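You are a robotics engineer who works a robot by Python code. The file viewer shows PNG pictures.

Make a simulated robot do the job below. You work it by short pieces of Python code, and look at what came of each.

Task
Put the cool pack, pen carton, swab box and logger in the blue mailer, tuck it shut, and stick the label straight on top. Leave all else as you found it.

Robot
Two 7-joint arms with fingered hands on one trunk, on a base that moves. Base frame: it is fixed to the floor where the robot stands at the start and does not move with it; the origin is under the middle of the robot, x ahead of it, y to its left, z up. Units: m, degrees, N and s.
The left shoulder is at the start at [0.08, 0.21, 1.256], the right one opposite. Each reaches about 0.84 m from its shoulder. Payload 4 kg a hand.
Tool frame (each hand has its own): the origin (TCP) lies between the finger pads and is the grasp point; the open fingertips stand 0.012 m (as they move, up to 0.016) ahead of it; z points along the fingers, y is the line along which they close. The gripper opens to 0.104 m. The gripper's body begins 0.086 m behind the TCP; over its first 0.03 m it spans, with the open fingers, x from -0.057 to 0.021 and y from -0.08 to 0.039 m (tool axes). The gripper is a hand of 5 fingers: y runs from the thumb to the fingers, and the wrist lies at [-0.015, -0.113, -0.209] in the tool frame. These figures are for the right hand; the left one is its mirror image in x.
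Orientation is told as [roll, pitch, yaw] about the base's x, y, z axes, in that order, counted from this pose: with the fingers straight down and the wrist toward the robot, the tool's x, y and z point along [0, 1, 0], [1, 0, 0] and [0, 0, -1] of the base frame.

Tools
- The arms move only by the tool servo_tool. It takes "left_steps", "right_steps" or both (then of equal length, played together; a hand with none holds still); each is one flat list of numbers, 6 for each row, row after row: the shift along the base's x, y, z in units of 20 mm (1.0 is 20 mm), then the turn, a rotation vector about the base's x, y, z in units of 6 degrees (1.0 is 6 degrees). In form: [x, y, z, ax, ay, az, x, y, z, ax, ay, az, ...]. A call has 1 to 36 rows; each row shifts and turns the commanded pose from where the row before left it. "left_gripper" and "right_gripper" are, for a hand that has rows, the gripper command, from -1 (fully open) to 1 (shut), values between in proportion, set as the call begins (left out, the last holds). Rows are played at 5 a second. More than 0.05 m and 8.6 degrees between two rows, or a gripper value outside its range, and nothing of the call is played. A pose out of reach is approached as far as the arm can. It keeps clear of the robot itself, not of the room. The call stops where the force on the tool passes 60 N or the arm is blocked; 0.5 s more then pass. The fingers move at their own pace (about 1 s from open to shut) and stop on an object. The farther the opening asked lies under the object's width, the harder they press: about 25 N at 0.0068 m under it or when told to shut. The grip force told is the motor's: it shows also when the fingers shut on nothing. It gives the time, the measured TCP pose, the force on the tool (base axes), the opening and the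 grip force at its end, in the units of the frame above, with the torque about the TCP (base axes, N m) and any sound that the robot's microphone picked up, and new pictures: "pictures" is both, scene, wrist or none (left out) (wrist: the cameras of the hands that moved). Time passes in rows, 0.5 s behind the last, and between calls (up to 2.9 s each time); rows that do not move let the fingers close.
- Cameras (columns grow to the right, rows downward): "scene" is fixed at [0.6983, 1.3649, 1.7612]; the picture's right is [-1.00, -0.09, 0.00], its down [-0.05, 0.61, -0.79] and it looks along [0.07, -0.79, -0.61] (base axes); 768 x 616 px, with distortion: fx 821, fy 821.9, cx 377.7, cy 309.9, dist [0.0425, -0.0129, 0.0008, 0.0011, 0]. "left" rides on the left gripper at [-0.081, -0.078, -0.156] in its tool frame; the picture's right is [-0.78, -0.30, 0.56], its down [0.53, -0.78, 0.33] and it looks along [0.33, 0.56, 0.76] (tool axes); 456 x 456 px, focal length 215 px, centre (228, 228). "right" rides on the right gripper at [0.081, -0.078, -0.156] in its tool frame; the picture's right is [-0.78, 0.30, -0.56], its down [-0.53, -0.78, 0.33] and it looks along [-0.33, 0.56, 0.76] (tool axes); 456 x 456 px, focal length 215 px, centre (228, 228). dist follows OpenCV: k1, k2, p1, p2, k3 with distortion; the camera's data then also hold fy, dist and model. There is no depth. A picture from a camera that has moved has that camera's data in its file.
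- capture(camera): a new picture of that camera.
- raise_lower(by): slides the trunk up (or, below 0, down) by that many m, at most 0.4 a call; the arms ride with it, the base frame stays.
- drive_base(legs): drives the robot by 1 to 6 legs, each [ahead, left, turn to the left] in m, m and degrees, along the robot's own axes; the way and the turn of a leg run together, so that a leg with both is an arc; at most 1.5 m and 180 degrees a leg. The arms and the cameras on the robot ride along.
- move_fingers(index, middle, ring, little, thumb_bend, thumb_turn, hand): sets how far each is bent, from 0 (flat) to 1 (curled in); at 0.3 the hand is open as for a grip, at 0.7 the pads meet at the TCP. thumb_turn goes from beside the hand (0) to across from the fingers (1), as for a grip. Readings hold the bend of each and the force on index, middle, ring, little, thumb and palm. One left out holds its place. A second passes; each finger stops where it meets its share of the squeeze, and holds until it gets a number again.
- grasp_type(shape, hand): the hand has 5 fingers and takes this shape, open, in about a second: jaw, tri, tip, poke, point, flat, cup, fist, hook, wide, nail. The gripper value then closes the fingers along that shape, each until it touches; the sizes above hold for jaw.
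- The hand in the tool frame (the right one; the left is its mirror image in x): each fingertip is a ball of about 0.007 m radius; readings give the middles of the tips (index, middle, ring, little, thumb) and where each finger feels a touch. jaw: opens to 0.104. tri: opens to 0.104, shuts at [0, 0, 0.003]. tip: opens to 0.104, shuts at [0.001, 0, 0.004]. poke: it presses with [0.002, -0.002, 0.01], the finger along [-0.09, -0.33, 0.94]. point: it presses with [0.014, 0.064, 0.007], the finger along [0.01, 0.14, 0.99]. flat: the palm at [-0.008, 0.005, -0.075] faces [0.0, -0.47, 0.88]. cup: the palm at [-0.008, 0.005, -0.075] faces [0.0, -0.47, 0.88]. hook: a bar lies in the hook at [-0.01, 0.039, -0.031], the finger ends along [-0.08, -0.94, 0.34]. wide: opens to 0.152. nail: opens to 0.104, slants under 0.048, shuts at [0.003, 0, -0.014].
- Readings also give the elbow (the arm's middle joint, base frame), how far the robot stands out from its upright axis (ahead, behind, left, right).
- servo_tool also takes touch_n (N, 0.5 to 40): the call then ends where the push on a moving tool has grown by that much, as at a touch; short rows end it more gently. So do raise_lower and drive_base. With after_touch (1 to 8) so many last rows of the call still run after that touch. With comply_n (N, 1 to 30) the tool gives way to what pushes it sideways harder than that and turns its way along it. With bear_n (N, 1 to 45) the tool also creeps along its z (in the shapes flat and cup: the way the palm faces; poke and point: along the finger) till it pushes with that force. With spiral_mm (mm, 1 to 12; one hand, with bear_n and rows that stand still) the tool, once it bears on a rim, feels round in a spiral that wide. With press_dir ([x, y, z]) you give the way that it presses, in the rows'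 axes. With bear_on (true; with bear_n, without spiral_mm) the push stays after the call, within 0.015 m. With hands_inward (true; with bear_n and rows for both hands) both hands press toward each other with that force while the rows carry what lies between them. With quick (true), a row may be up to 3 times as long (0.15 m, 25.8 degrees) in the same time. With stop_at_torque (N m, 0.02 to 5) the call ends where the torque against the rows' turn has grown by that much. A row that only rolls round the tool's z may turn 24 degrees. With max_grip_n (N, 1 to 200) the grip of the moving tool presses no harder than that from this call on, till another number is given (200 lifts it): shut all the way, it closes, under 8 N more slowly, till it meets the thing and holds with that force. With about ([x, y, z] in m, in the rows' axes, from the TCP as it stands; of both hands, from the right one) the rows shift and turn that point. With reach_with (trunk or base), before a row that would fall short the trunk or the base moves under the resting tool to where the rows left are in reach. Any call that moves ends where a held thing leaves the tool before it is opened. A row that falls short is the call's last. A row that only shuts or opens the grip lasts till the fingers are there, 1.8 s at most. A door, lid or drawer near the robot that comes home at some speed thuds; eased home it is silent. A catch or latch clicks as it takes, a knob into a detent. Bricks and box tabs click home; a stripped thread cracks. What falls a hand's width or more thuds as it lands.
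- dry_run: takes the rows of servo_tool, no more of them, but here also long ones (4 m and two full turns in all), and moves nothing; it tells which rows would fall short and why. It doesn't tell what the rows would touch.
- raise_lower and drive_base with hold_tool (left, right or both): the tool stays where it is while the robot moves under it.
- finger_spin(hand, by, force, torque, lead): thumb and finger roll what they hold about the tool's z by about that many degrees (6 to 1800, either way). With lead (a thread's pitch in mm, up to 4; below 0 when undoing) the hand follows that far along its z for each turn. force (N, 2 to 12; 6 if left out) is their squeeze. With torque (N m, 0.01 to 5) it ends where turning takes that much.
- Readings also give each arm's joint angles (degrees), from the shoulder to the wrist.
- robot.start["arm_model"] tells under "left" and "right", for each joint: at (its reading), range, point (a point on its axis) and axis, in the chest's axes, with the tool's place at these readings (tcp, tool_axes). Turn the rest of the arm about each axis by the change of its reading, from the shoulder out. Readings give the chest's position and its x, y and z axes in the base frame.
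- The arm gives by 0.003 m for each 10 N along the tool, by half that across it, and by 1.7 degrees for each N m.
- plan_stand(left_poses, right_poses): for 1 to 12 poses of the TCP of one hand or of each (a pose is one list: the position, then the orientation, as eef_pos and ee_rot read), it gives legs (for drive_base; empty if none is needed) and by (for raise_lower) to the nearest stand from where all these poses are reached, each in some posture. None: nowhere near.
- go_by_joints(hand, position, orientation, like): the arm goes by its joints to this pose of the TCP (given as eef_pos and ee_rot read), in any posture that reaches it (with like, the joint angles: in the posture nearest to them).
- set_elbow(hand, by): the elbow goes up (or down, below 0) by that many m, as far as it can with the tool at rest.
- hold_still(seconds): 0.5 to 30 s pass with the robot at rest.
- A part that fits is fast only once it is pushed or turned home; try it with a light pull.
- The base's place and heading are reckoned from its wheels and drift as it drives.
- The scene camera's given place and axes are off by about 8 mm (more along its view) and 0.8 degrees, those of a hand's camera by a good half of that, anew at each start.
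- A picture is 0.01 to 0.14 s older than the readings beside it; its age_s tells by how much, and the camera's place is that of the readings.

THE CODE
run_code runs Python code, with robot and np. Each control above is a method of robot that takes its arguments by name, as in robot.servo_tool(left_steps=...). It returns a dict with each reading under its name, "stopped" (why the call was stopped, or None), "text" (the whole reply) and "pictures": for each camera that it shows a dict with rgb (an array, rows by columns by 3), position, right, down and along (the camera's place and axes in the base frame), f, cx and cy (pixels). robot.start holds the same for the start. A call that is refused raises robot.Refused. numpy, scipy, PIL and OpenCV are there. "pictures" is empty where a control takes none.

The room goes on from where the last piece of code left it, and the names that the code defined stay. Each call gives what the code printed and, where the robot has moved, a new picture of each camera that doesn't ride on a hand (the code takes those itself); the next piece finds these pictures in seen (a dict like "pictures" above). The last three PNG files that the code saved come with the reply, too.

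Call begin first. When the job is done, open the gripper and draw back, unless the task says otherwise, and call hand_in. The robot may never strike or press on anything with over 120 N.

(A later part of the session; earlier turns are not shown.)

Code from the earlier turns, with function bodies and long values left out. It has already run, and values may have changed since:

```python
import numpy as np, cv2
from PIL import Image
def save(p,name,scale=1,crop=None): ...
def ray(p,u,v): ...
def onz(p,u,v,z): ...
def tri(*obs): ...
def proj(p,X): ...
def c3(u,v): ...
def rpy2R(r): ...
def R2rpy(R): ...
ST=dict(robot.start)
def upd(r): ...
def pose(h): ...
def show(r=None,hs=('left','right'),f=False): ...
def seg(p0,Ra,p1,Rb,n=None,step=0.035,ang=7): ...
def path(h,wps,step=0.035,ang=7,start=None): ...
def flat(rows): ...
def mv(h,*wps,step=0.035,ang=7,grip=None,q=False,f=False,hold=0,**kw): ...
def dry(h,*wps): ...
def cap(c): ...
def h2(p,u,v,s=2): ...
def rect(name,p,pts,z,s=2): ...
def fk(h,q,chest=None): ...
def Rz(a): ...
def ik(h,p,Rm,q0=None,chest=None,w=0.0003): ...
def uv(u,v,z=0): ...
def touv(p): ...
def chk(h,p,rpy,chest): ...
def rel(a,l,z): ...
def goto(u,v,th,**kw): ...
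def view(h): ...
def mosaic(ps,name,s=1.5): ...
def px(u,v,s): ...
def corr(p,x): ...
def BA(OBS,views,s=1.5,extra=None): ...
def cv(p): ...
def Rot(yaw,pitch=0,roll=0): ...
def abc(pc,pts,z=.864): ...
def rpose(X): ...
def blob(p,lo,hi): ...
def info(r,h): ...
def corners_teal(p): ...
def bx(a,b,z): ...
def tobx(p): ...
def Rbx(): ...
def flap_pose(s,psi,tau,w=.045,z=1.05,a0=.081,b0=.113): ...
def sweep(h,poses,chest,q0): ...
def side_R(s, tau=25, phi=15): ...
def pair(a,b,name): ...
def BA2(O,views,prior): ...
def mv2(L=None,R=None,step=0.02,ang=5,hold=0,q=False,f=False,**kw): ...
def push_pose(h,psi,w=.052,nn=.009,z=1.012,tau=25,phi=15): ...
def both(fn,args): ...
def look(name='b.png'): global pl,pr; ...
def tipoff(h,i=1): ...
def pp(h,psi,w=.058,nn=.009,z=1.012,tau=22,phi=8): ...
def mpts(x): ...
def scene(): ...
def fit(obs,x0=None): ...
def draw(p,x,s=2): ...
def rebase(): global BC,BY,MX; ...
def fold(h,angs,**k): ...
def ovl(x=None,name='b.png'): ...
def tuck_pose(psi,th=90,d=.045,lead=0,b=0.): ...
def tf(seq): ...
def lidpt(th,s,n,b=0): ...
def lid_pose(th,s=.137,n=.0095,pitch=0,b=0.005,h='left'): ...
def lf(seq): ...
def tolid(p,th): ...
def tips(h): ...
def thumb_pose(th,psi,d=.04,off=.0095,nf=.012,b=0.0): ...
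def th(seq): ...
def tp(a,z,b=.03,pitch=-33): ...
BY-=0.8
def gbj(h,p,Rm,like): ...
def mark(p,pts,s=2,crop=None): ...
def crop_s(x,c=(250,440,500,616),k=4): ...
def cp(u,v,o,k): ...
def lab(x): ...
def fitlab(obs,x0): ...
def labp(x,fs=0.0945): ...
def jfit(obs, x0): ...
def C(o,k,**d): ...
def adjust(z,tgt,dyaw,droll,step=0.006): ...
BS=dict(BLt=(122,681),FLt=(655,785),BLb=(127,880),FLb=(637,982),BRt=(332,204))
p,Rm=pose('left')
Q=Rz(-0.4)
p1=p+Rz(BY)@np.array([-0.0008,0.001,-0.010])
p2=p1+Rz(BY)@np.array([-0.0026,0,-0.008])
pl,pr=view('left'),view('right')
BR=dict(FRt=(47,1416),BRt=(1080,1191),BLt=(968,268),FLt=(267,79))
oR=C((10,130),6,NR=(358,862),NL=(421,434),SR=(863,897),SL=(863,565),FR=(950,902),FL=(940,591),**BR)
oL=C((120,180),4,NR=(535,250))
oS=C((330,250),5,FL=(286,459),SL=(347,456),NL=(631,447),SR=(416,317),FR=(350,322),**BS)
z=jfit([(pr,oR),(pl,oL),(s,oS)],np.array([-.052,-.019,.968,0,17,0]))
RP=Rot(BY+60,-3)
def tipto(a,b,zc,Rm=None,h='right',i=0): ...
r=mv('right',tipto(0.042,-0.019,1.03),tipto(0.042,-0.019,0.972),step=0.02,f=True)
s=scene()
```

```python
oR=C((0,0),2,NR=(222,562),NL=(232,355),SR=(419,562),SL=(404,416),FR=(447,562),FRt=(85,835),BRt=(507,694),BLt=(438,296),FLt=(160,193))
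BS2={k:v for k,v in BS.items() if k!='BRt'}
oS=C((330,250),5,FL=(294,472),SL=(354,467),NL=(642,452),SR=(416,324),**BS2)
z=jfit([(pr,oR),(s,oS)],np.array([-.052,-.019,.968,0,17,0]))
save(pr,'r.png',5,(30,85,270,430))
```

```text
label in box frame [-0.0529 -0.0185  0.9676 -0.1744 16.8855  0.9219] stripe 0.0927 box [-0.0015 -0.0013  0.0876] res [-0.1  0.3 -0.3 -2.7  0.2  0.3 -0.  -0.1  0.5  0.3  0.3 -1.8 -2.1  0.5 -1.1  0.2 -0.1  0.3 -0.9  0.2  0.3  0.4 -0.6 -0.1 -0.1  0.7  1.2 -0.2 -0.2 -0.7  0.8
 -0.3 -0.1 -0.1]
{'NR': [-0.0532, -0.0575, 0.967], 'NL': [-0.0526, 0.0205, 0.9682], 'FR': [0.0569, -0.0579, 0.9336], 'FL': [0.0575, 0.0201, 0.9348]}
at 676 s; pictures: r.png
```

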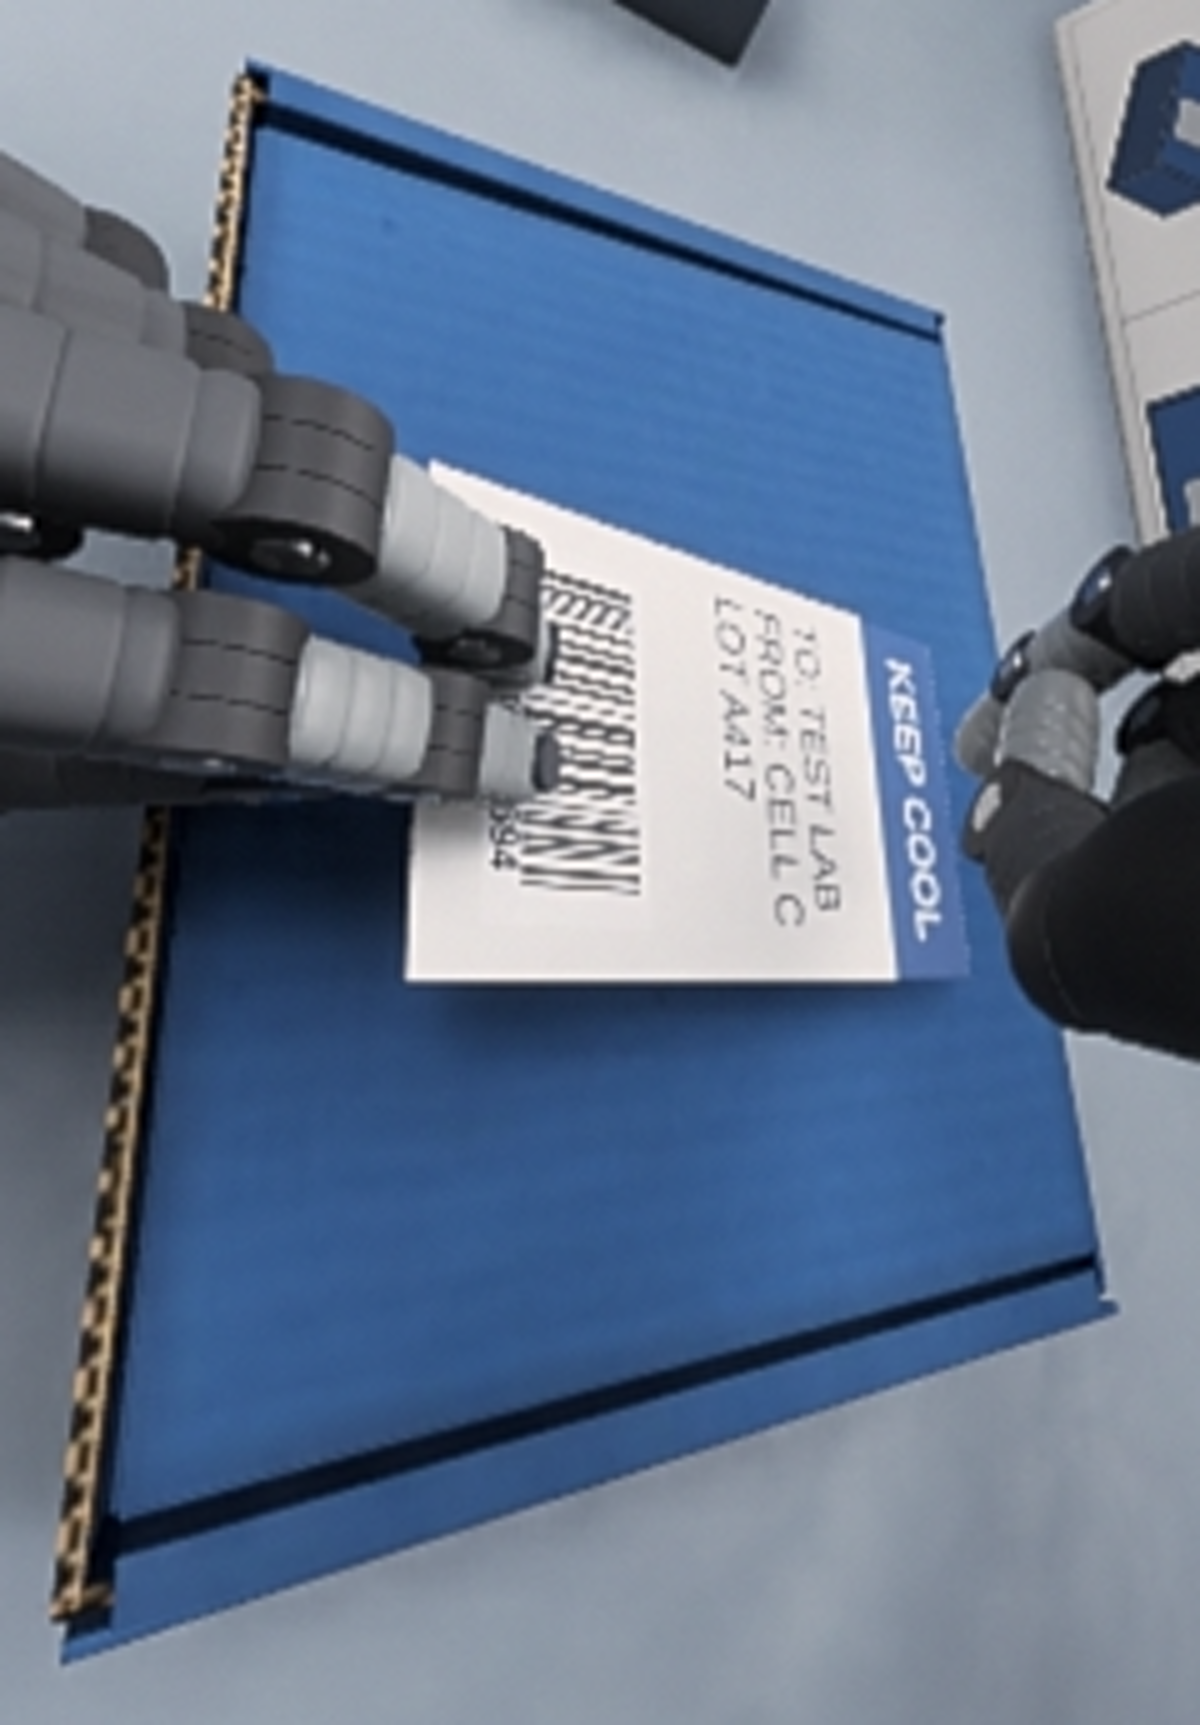

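```python
r=mv('right',tipto(0.041,-0.0205,0.955),step=0.01,q=True)
r=mv('right',tipto(0.041,-0.0205,0.941),step=0.002,touch_n=1.8,f=True);print(tobx(tips('right')[0]))
r=upd(robot.servo_tool(right_steps=[0]*30,bear_n=2,bear_on=True,press_dir=[0,0,-1]));show(r,('left','right'),True);info(r,'right');info(r,'left');print(tobx(tips('right')[0]))
pr=view('right');s=scene();save(s,'a.png',5,(330,250,550,450));save(pr,'r.png',4,(0,50,300,456))
```

```text
STOPPED: stopped in row 6 (right hand): the force on the tool changed by as much as was asked; the commanded pose now lies on the row's line, as far along as the tool got
  | right joints allow a turn about the tool's z of: [120.0, -160.0]
  | stopped in row 6 (right hand): the force on the tool changed by as much as was asked; the commanded pose now lies on the row's line, as far along as the tool got
right pos [0.7236, 0.331, 0.9512] rot [0.0, -3.2, 50.4] F [0.0, -0.1, 3.5] w 0.0119 gf 0.9 elb [0.3964, 0.199, 1.0058] q [15.6, 26.0, -28.5, 93.5, 41.0, -86.0, -40.2]
   ff [2.1, 0.0, 0.0, 0.0, 0.0, 0.0] bend [0.49, 0.93, 0.95, 0.96, 0.94, 0.95] tips [[0.0058, 0.033, 0.0049], [-0.0092, -0.004, -0.047], [-0.0251, -0.007, -0.0548], [-0.0372, -0.0091, -0.0613], [0.0076, 0.027, -0.0202]]
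[ 0.0403 -0.0213  0.9481]
  | right joints allow a turn about the tool's z of: [120.0, -160.0]
left pos [0.6537, 0.3792, 0.9636] rot [6.6, -77.9, -17.0] F [-0.3, -0.2, -0.2] w 0.001 gf 8.9 elb [0.2475, 0.6424, 1.0157] q [31.0, -25.4, -60.2, 74.2, 14.7, 64.1, -40.1]
   ff [4.3, 2.9, 0.0, 0.1, 7.4, 0.0] bend [0.69, 0.69, 1.0, 1.0, 0.7, 1.0] tips [[-0.0076, 0.0096, 0.0039], [0.0091, 0.0084, 0.0041], [0.0253, -0.0048, -0.0647], [0.0373, -0.006, -0.0698], [-0.0014, -0.002, 0.0015]]
right pos [0.7247, 0.3298, 0.9499] rot [0.1, -3.3, 50.4] F [-0.6, 0.4, 1.7] w 0.0114 gf 0.4 elb [0.3967, 0.1992, 1.007] q [15.7, 26.0, -28.4, 93.4, 41.2, -86.0, -40.4]
   ff [1.9, 0.0, 0.0, 0.0, 0.0, 0.0] bend [0.5, 0.93, 0.95, 0.96, 0.94, 0.95] tips [[0.0054, 0.0324, 0.0035], [-0.0092, -0.004, -0.047], [-0.0251, -0.007, -0.0548], [-0.0372, -0.0091, -0.0613], [0.0076, 0.027, -0.0202]]
   mean [0.3, -0.43, 2.41] torque [0.06, -0.03, -0.02] touch [[0.0088, 0.0347, 0.0115], None, None, None, None]
   mean [-0.48, 0.09, -0.2] torque [0.0, -0.01, 0.0] touch [[-0.0091, 0.0039, 0.0028], [0.0084, 0.0043, 0.0034], None, None, [-0.0006, 0.0045, 0.0021]]
[ 0.0416 -0.023   0.9483]
at 680 s; pictures: scene, a.png, r.png
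```

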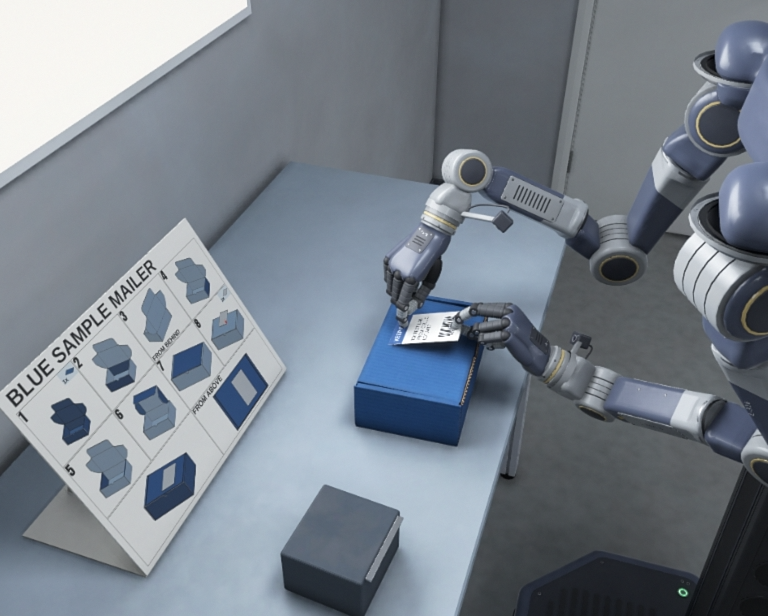

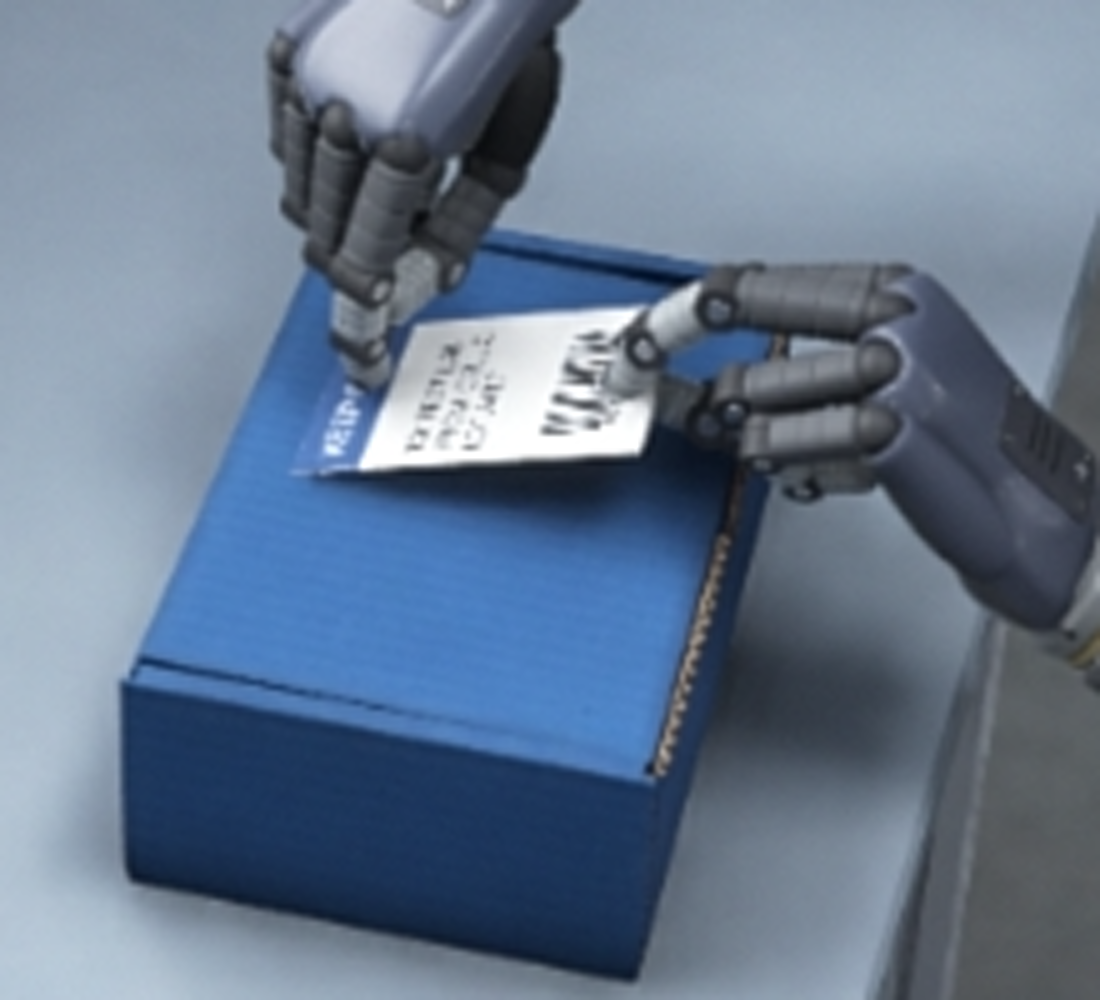

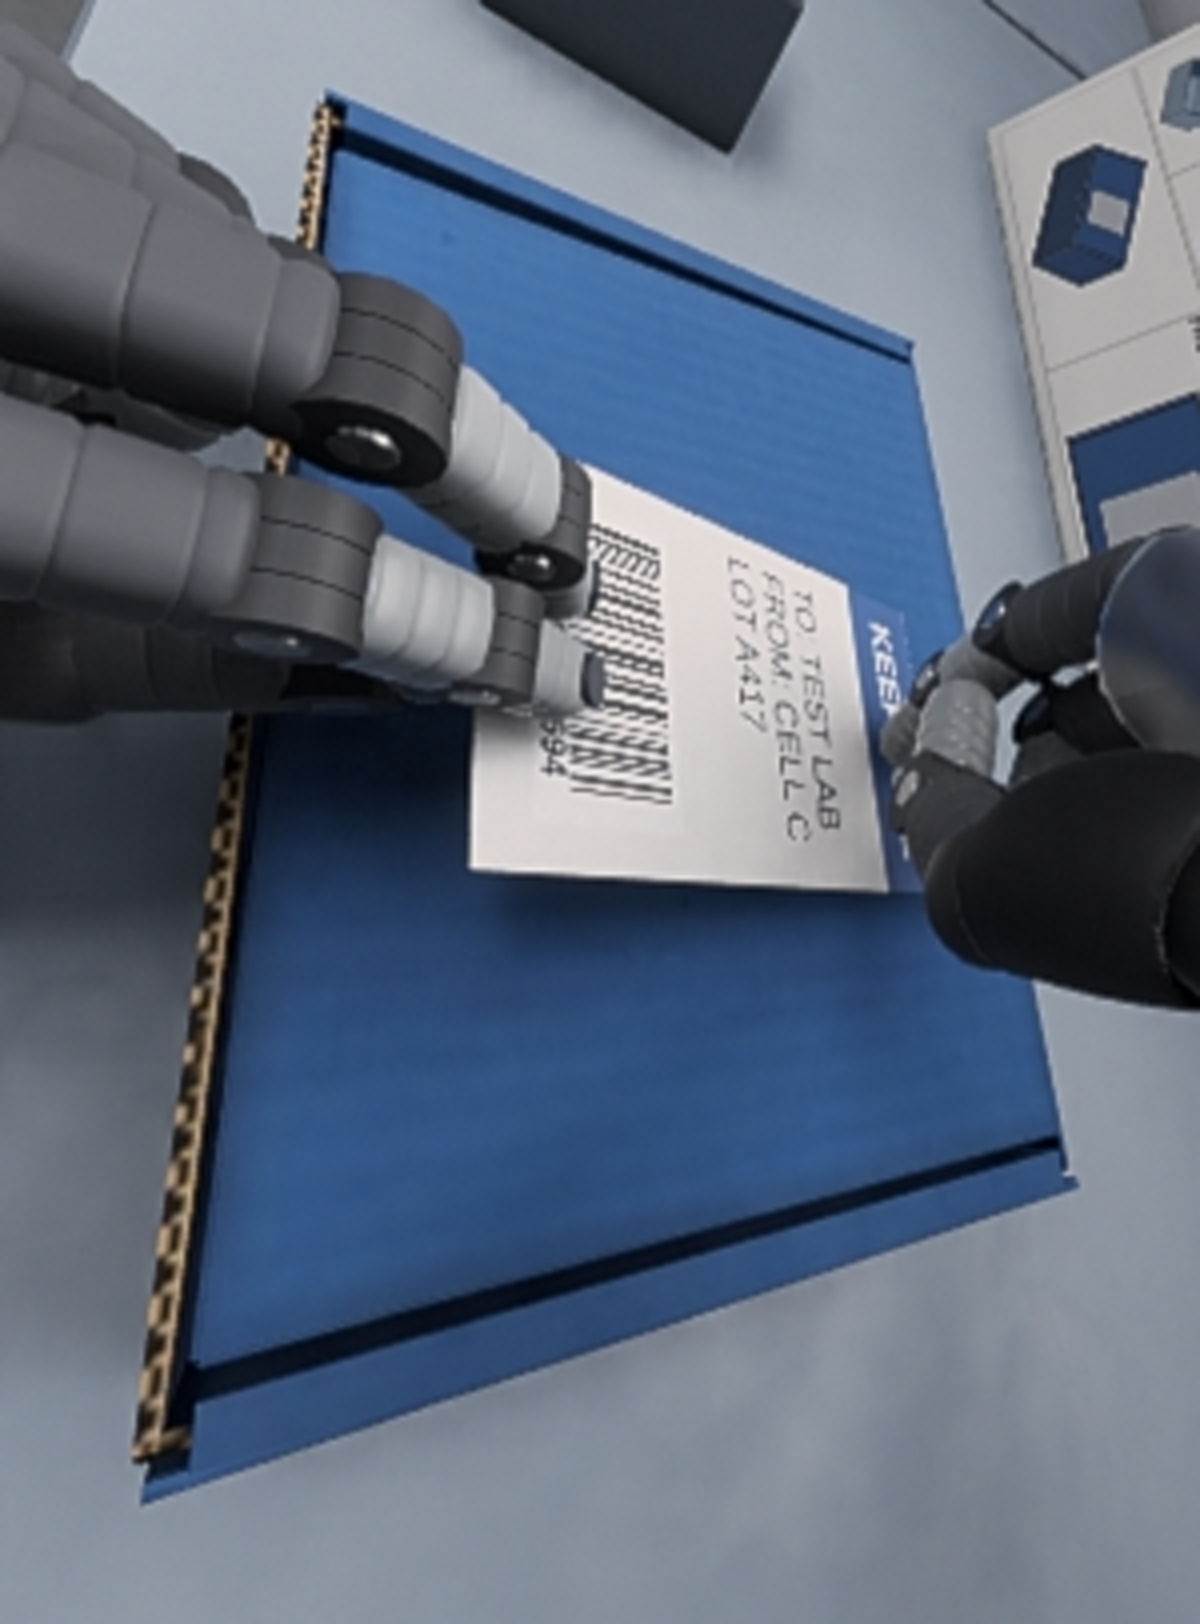

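```python
r=upd(robot.move_fingers(index=0.45,middle=0.45,hand='left'));show(r,('left','right'),True);print([tobx(t).round(4) for t in tips('left')])
s=scene();a1=crop_s(s,(340,270,540,420),4)
p,Rm=pose('left')
r=mv('left',(p+Rz(BY)@np.array([-0.008,0,-0.003]),Rm),(p+Rz(BY)@np.array([-0.022,0,-0.003]),Rm),step=0.002,hold=2,f=True);show(r,('right',),True)
s=scene();a2=crop_s(s,(340,270,540,420),4);Image.fromarray(np.hstack([a1,a2])).save('a.png')
pr=view('right');save(pr,'r.png',4,(0,50,300,456))
```

```text
left pos [0.6539, 0.3793, 0.9636] rot [6.7, -77.9, -17.0] F [-0.7, -0.7, -0.1] w 0.0087 gf 0.0 elb [0.2475, 0.6424, 1.0157] q [30.9, -25.4, -60.2, 74.2, 14.7, 64.0, -40.1]
   ff [0.0, 0.1, 0.1, 0.0, 0.0, 0.0] bend [0.6, 0.61, 1.0, 1.0, 0.72, 1.0] tips [[-0.0086, 0.0198, 0.004], [0.0075, 0.0192, 0.0032], [0.0253, -0.0048, -0.0647], [0.0354, -0.0054, -0.0701], [-0.0014, -0.002, 0.0015]]
right pos [0.7245, 0.3302, 0.9494] rot [0.1, -3.1, 50.5] F [0.9, -0.6, -0.5] w 0.0113 gf 0.1 elb [0.3962, 0.1995, 1.0048] q [15.6, 26.0, -28.4, 93.4, 41.1, -86.1, -40.3]
   ff [0.0, 0.1, 0.0, 0.1, 0.1, 0.0] bend [0.51, 0.93, 0.95, 0.96, 0.94, 0.96] tips [[0.0042, 0.0318, 0.0034], [-0.0092, -0.004, -0.047], [-0.0251, -0.007, -0.0548], [-0.0372, -0.0091, -0.0613], [0.0076, 0.027, -0.0202]]
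[array([-0.0401, -0.0265,  0.9819]), array([-0.0409, -0.0104,  0.9819]), array([-0.1121,  0.0083,  0.973 ]), array([-0.1174,  0.0184,  0.9738]), array([-0.047 , -0.0188,  0.9613])]
  | left joints allow a turn about the tool's z of: [260.0, -10.0]
left pos [0.6324, 0.3827, 0.9595] rot [6.7, -77.9, -17.0] F [-0.4, 0.0, 0.3] w 0.027 gf 0.0 elb [0.2358, 0.6493, 1.0221] q [27.2, -27.7, -56.9, 74.4, 13.5, 66.5, -39.9]
   ff [0.0, 0.1, 0.1, 0.0, 0.0, 0.0] bend [0.45, 0.45, 1.0, 1.0, 0.77, 1.0] tips [[-0.0063, 0.0387, 0.0035], [0.011, 0.0397, 0.0038], [0.0253, -0.0048, -0.0647], [0.0354, -0.0054, -0.0701], [-0.0014, -0.002, 0.0015]]
  | left joints allow a turn about the tool's z of: [260.0, -10.0]
right pos [0.7245, 0.3303, 0.9464] rot [0.1, -3.1, 50.5] F [-0.8, -0.5, 0.5] w 0.0114 gf 0.2 elb [0.3938, 0.1997, 1.0035] q [15.6, 25.6, -28.5, 93.1, 40.9, -85.6, -40.7]
   ff [0.2, 0.1, 0.0, 0.0, 0.0, 0.0] bend [0.5, 0.93, 0.95, 0.96, 0.95, 0.95] tips [[0.0055, 0.0339, 0.002], [-0.0092, -0.004, -0.047], [-0.0251, -0.007, -0.0548], [-0.0372, -0.0091, -0.0613], [0.0078, 0.0279, -0.0236]]
at 685 s; pictures: scene, a.png, r.png
```

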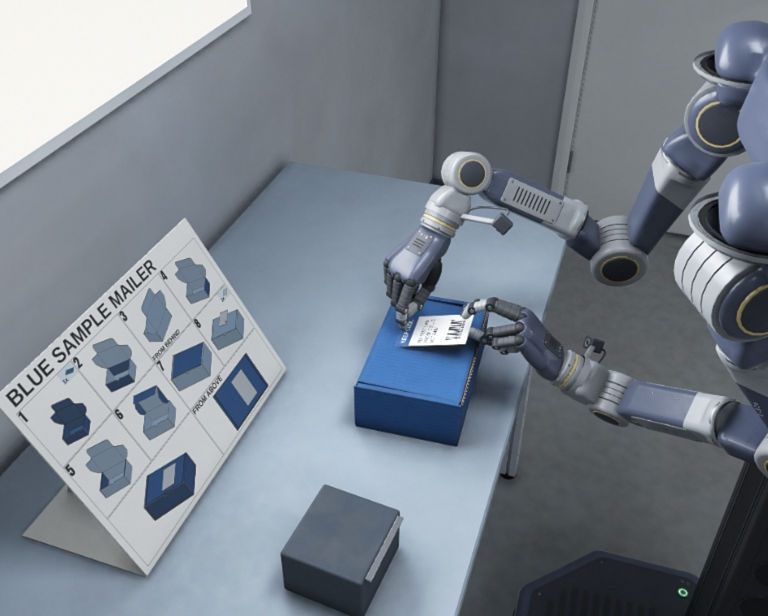

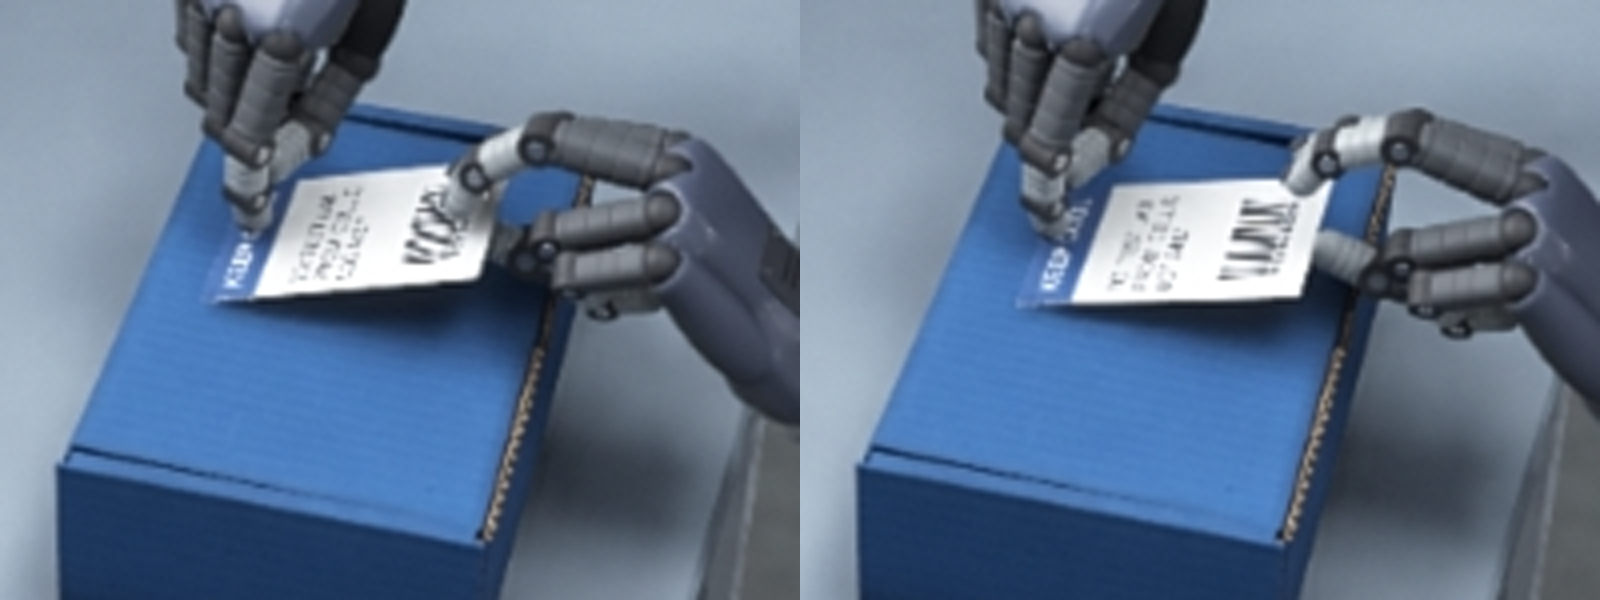

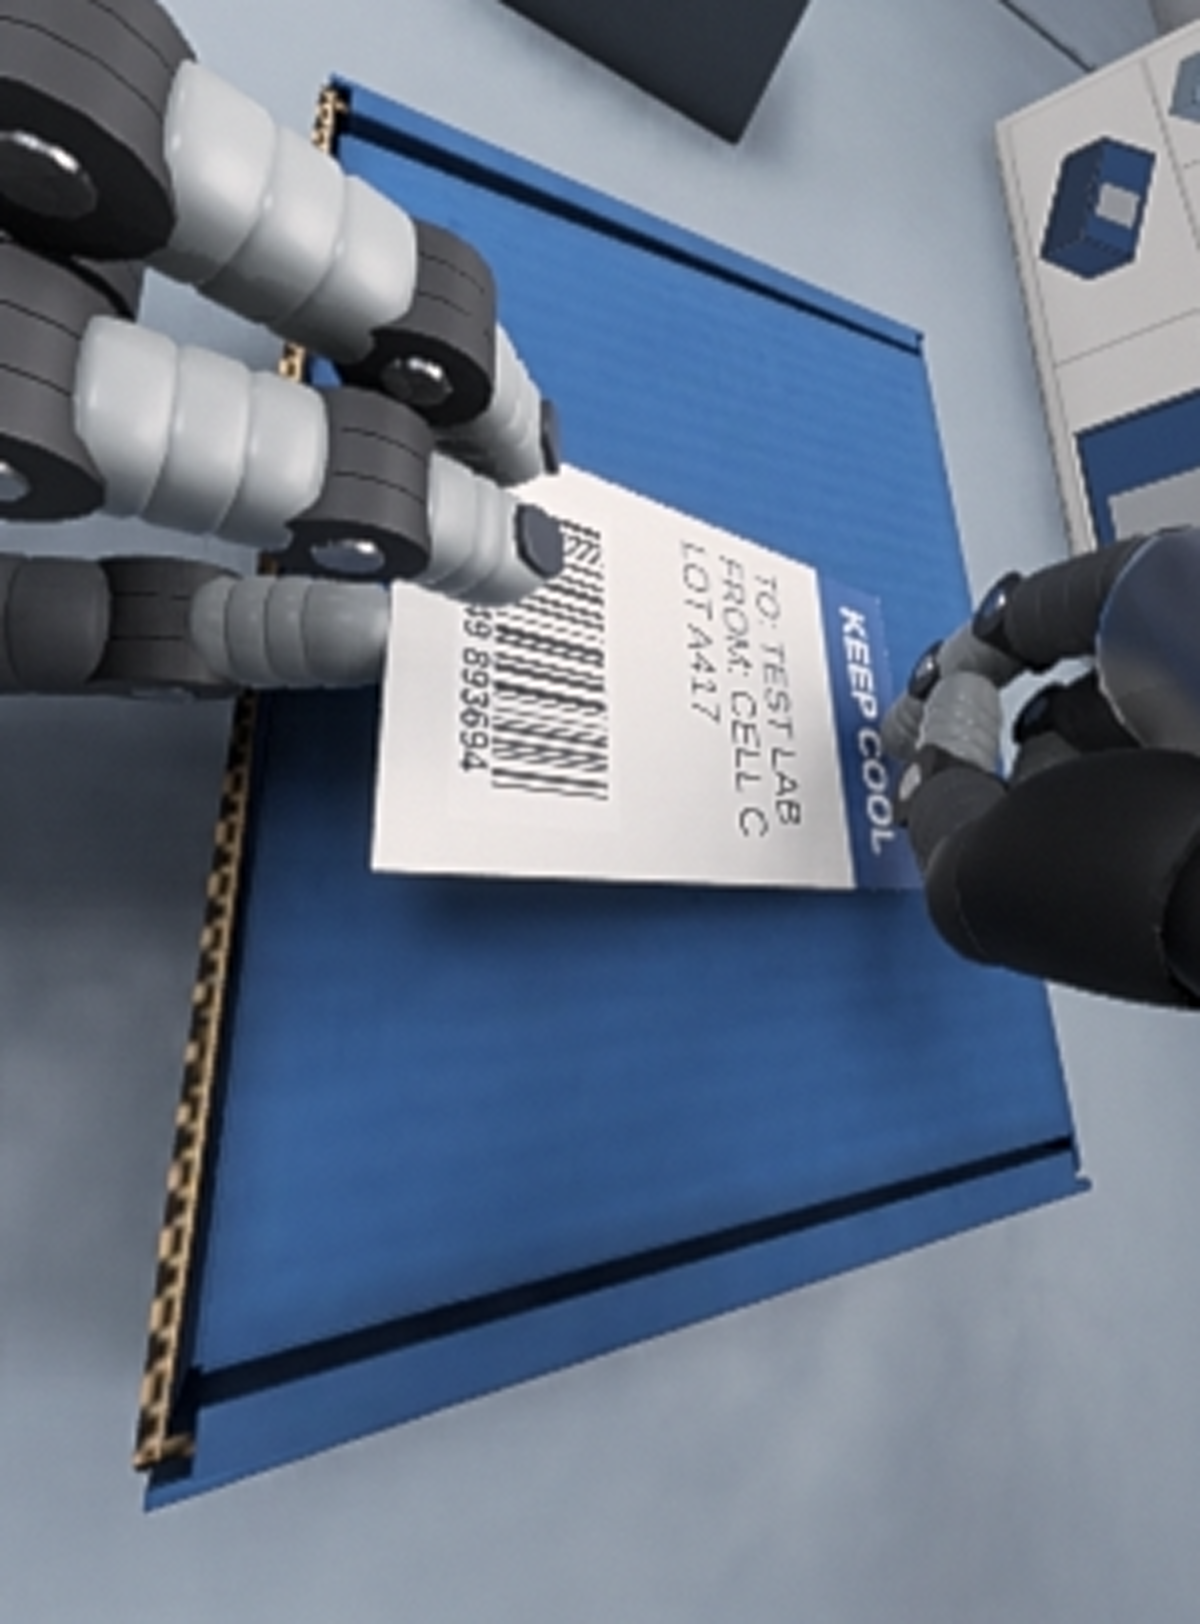

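```python
oR=C((0,50),4,NR=(371,870),SR=(856,888),SL=(816,567),FL=(877,595),FRt=(146,1512),BRt=(1091,1187),BLt=(922,333),FLt=(333,74))
oS=C((340,270),4,FL=(216,308),SL=(271,303),NL=(502,296),SR=(314,185));oS.update(C((330,250),5,**BS2))
z=jfit([(pr,oR),(s,oS)],np.array([-.062,-.019,.964,0,15,0]))
print([tobx(t).round(4) for t in tips('left')],tobx(tips('right')[0]));print(r['text'])
```

```text
label in box frame [-0.0648 -0.0179  0.9647  0.0028 15.5542 -0.9525] stripe 0.0921 box [-0.0013 -0.0019  0.3285] res [-0.1 -0.   1.   0.7 -0.2 -0.2  0.2 -0.2  0.2 -0.5 -1.4  0.9 -0.4  0.1 -0.3  0.2  0.1  0.1  0.1  0.7 -0.7 -0.2  0.2  0.4  0.8  0.1 -0.5 -0.9  0.4 -0.  -0.4
 -0.3]
{'NR': [-0.0646, -0.0569, 0.9654], 'NL': [-0.065, 0.0211, 0.9641], 'FR': [0.0461, -0.0569, 0.9345], 'FL': [0.0458, 0.0211, 0.9333]}
[array([-0.0584, -0.0251,  0.9965]), array([-0.0577, -0.0078,  0.9978]), array([-0.1339,  0.0079,  0.9689]), array([-0.1392,  0.0181,  0.9697]), array([-0.0688, -0.0191,  0.9572])] [ 0.0419 -0.0213  0.9462]
time_s: 685.0
left_eef_pos: [0.6324, 0.3827, 0.9595]
left_ee_rot: [6.7, -77.9, -17.0]
left_contact_force: [-0.4, 0.0, 0.3]
left_mean force: [-0.31, 0.01, -0.2]
left_wrist_torque: [-0.01, 0.02, 0.0]
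left_grip_width: 0.027
left_grip_force: 0.0
left_shape: fingers
left_bend: [0.45, 0.45, 1.0, 1.0, 0.77, 1.0]
left_finger forces: [0.0, 0.1, 0.1, 0.0, 0.0, 0.0]
left_fingertips: [[-0.0063, 0.0387, 0.0035], [0.011, 0.0397, 0.0038], [0.0253, -0.0048, -0.0647], [0.0354, -0.0054, -0.0701], [-0.0014, -0.002, 0.0015]]
left_joint angles: [27.2, -27.7, -56.9, 74.4, 13.5, 66.5, -39.9]
left_elbow: [0.2358, 0.6493, 1.0221]
right_eef_pos: [0.7245, 0.3303, 0.9464]
right_ee_rot: [0.1, -3.1, 50.5]
right_contact_force: [-0.8, -0.5, 0.5]
right_mean force: [0.28, -0.05, 1.82]
right_still pressing with: 2
right_wrist_torque: [0.03, 0.03, 0.01]
right_grip_width: 0.0114
right_grip_force: 0.2
right_shape: fingers
right_bend: [0.5, 0.93, 0.95, 0.96, 0.95, 0.95]
right_finger forces: [0.2, 0.1, 0.0, 0.0, 0.0, 0.0]
right_fingertips: [[0.0055, 0.0339, 0.002], [-0.0092, -0.004, -0.047], [-0.0251, -0.007, -0.0548], [-0.0372, -0.0091, -0.0613], [0.0078, 0.0279, -0.0236]]
right_joint angles: [15.6, 25.6, -28.5, 93.1, 40.9, -85.6, -40.7]
right_elbow: [0.3938, 0.1997, 1.0035]
left joints allow a turn about the tool's z of: [260.0, -10.0]
trunk travel left (down, up): [-0.657, 0.183]
robot x, y, heading: [0.2595, 0.4838, -11.8]
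stands out: [0.548, 0.27, 0.296, 0.308]
chest position: [0.2632, 0.4816, 1.2819]
chest axes: [[0.9793, -0.2023, -0.0015], [0.2023, 0.9793, 0.0005], [0.0014, -0.0008, 1.0]]
at 685 s; pictures: none, as the robot has not moved
```

```python
r=mv('right',tipto(0.042,-0.0205,0.962),step=0.006,q=True)
p,Rm=pose('left')
r=mv('left',(p+Rz(BY)@np.array([0.012,-0.0005,0]),Rm),step=0.002,hold=2,f=True)
pr=view('right');s=scene();save(s,'a.png',5,(330,250,550,450));save(pr,'r.png',4,(0,50,300,456))
```

```text
| left joints allow a turn about the tool's z of: [260.0, -10.0]
left pos [0.644, 0.3816, 0.9582] rot [6.7, -77.9, -17.0] F [-0.2, -0.5, -0.3] w 0.027 gf 0.1 elb [0.243, 0.6469, 1.0183] q [29.6, -26.2, -59.0, 73.7, 14.2, 65.4, -39.9]
   ff [0.0, 0.1, 0.0, 0.0, 0.0, 0.0] bend [0.45, 0.45, 1.0, 1.0, 0.77, 1.0] tips [[-0.0063, 0.0387, 0.0035], [0.011, 0.0397, 0.0038], [0.0253, -0.0048, -0.0647], [0.0354, -0.0054, -0.0701], [-0.0014, -0.002, 0.0015]]
at 688 s; pictures: scene, a.png, r.png
```

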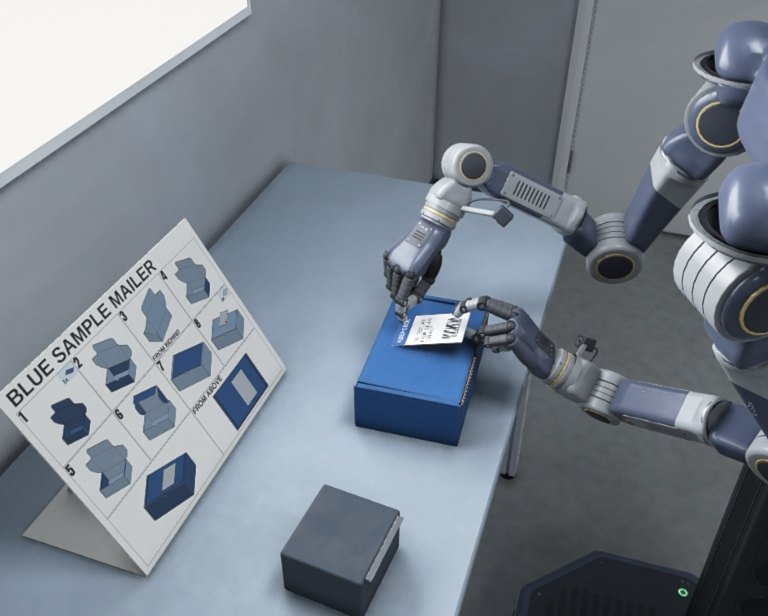

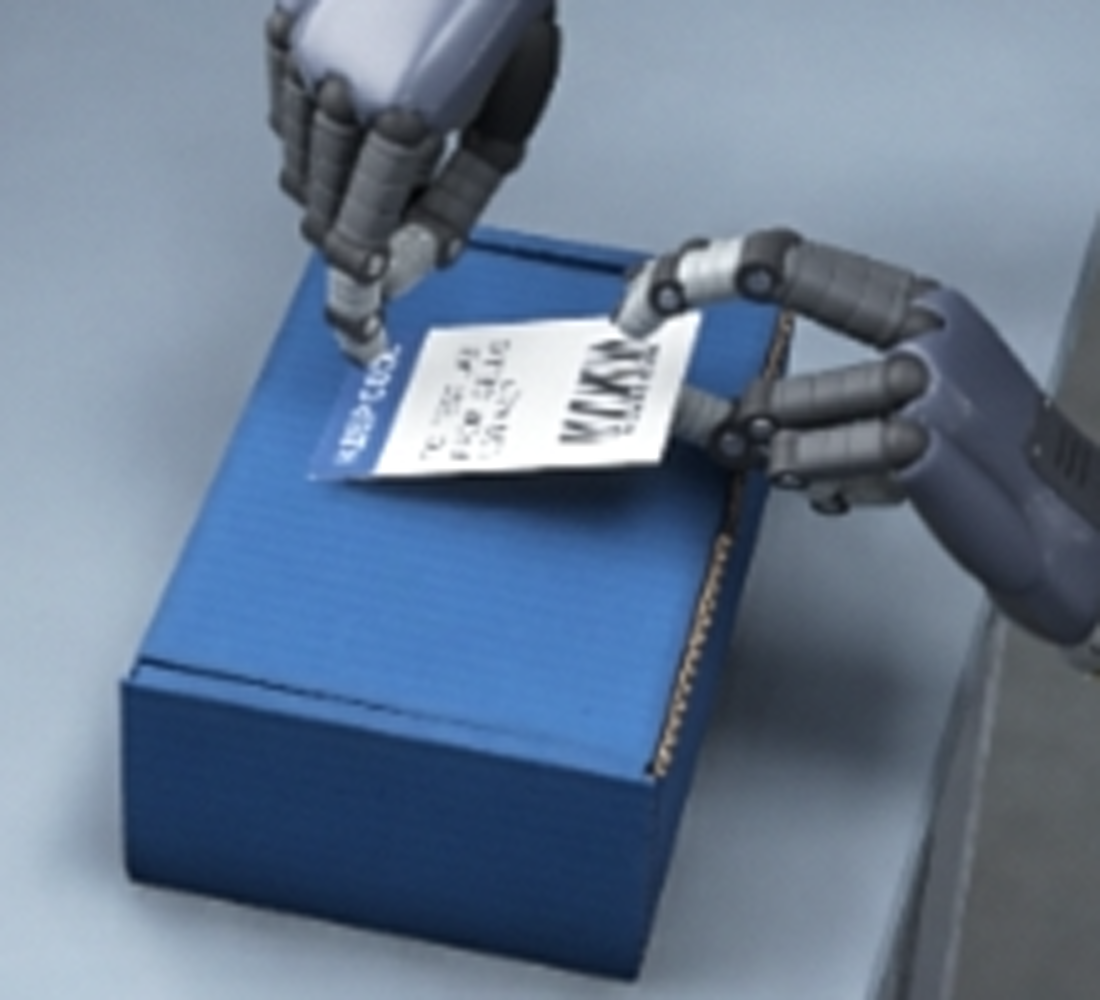

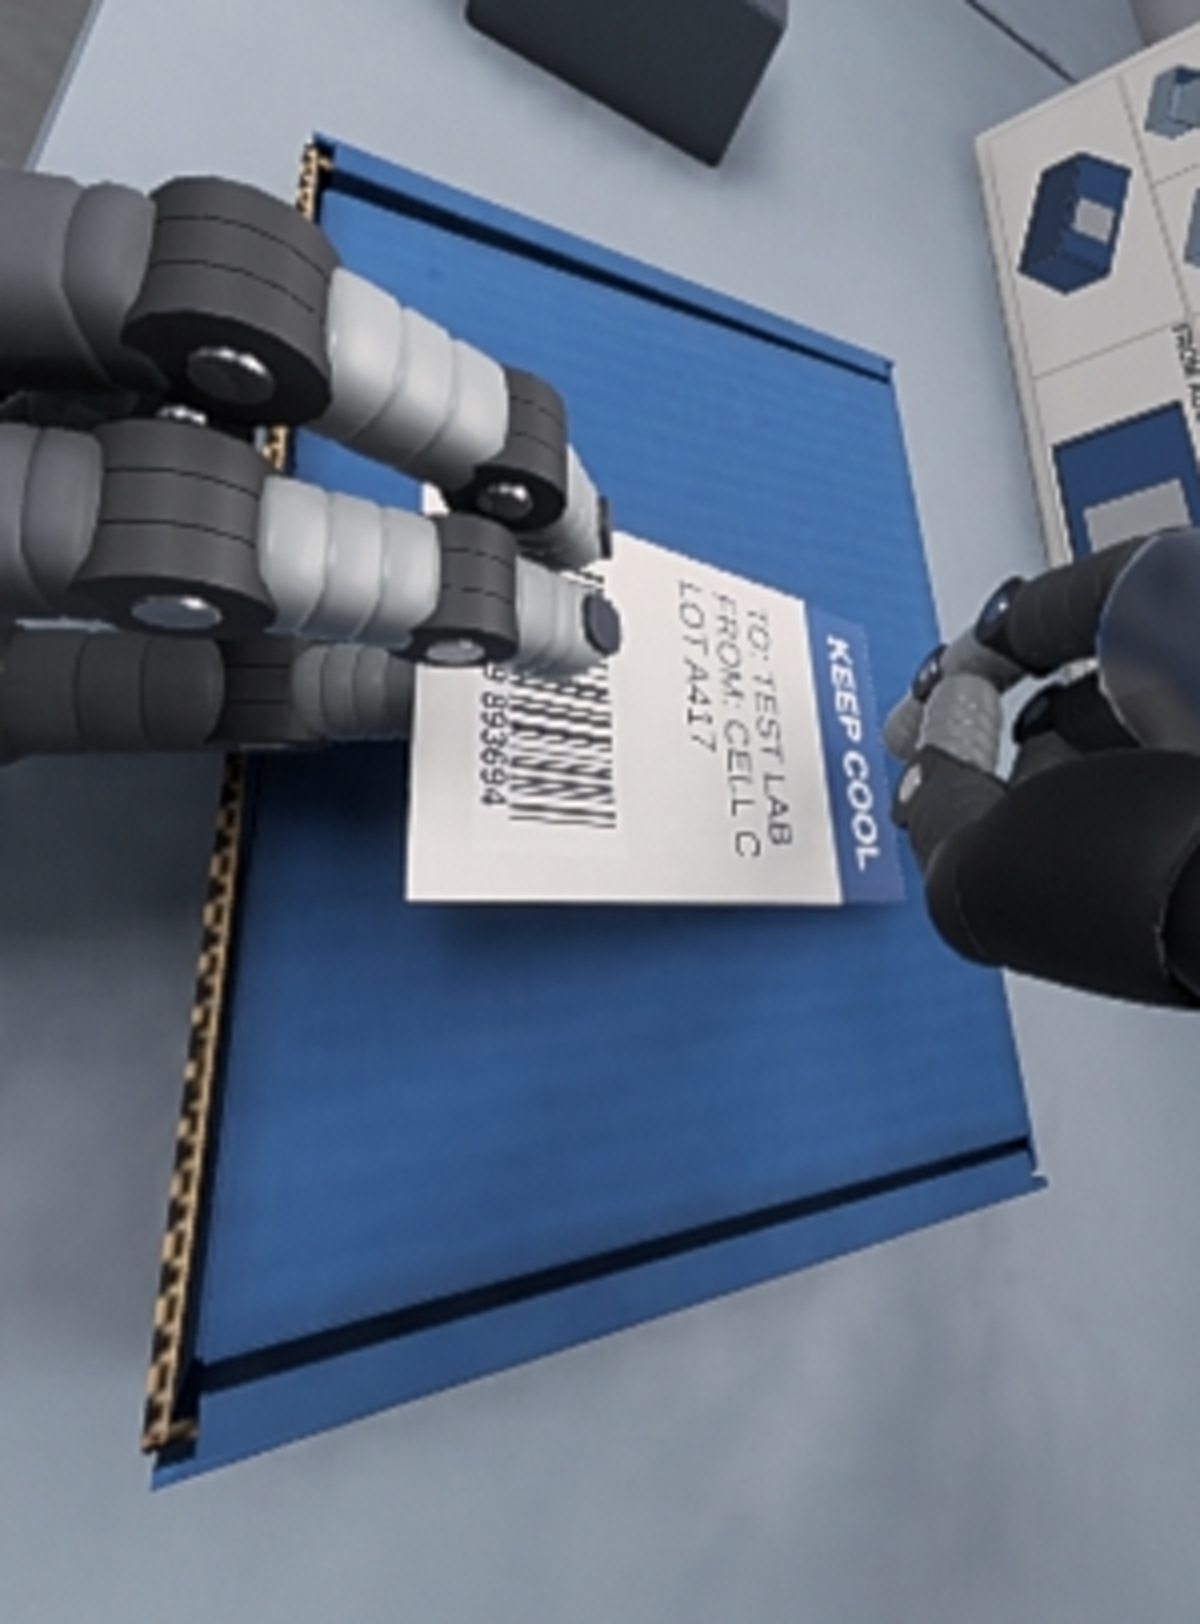

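```python
oR=C((0,50),4,NR=(406,899),SR=(843,904),SL=(804,601),FL=(863,626),FR=(906,902),FRt=(151,1492),BRt=(1048,1186),BLt=(893,361),FLt=(316,131))
oS=C((330,250),5,FL=(308,480),SL=(373,476),NL=(662,463),SR=(431,329),NR=(702,312),**BS2)
z=jfit([(pr,oR),(s,oS)],np.array([-.062,-.019,.964,0,15,0]))
print([tobx(t).round(4) for t in tips('left')],tobx(tips('right')[0]))
```

```text
label in box frame [-0.0586 -0.0179  0.9666 -0.0362 16.5391 -0.6472] stripe 0.0922 box [-0.0004 -0.0024  0.1394] res [-0.2 -0.   0.4  0.7 -0.  -0.5 -0.1 -0.8  0.3  1.4  0.2 -1.  -2.   0.7 -0.7  0.2 -0.2  0.4 -0.3  0.5  0.2  0.5 -1.  -0.2 -0.   0.4  0.1 -0.1  1.2 -0.1 -0.3
 -0.7  0.8 -0.2 -0.2 -0.1]
{'NR': [-0.0585, -0.0569, 0.967], 'NL': [-0.0587, 0.0211, 0.9661], 'FR': [0.0517, -0.057, 0.9342], 'FL': [0.0515, 0.021, 0.9334]}
[array([-0.0468, -0.0242,  0.9952]), array([-0.0461, -0.0069,  0.9965]), array([-0.1223,  0.0088,  0.9676]), array([-0.1276,  0.019 ,  0.9684]), array([-0.0572, -0.0182,  0.9559])] [ 0.0433 -0.0206  0.9596]
at 688 s; pictures: none, as the robot has not moved
```

```python
p,Rm=pose('left')
r=mv('left',(p+Rz(BY)@np.array([0.011,-0.001,0]),Rm),step=0.002,hold=2,f=True)
pr=view('right');s=scene();save(s,'a.png',5,(330,250,550,450));save(pr,'r.png',4,(0,50,300,456))
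```

```text
| left joints allow a turn about the tool's z of: [260.0, -10.0]
left pos [0.6548, 0.3774, 0.9576] rot [6.7, -77.9, -17.0] F [0.1, -0.9, 0.2] w 0.027 gf 0.1 elb [0.25, 0.6421, 1.0151] q [32.1, -24.8, -61.2, 72.8, 14.8, 64.7, -39.8]
   ff [0.0, 0.1, 0.0, 0.0, 0.0, 0.0] bend [0.45, 0.45, 1.0, 1.0, 0.77, 1.0] tips [[-0.0063, 0.0387, 0.0035], [0.011, 0.0397, 0.0038], [0.0253, -0.0048, -0.0647], [0.0354, -0.0054, -0.0701], [-0.0014, -0.002, 0.0015]]
at 690 s; pictures: scene, a.png, r.png
```

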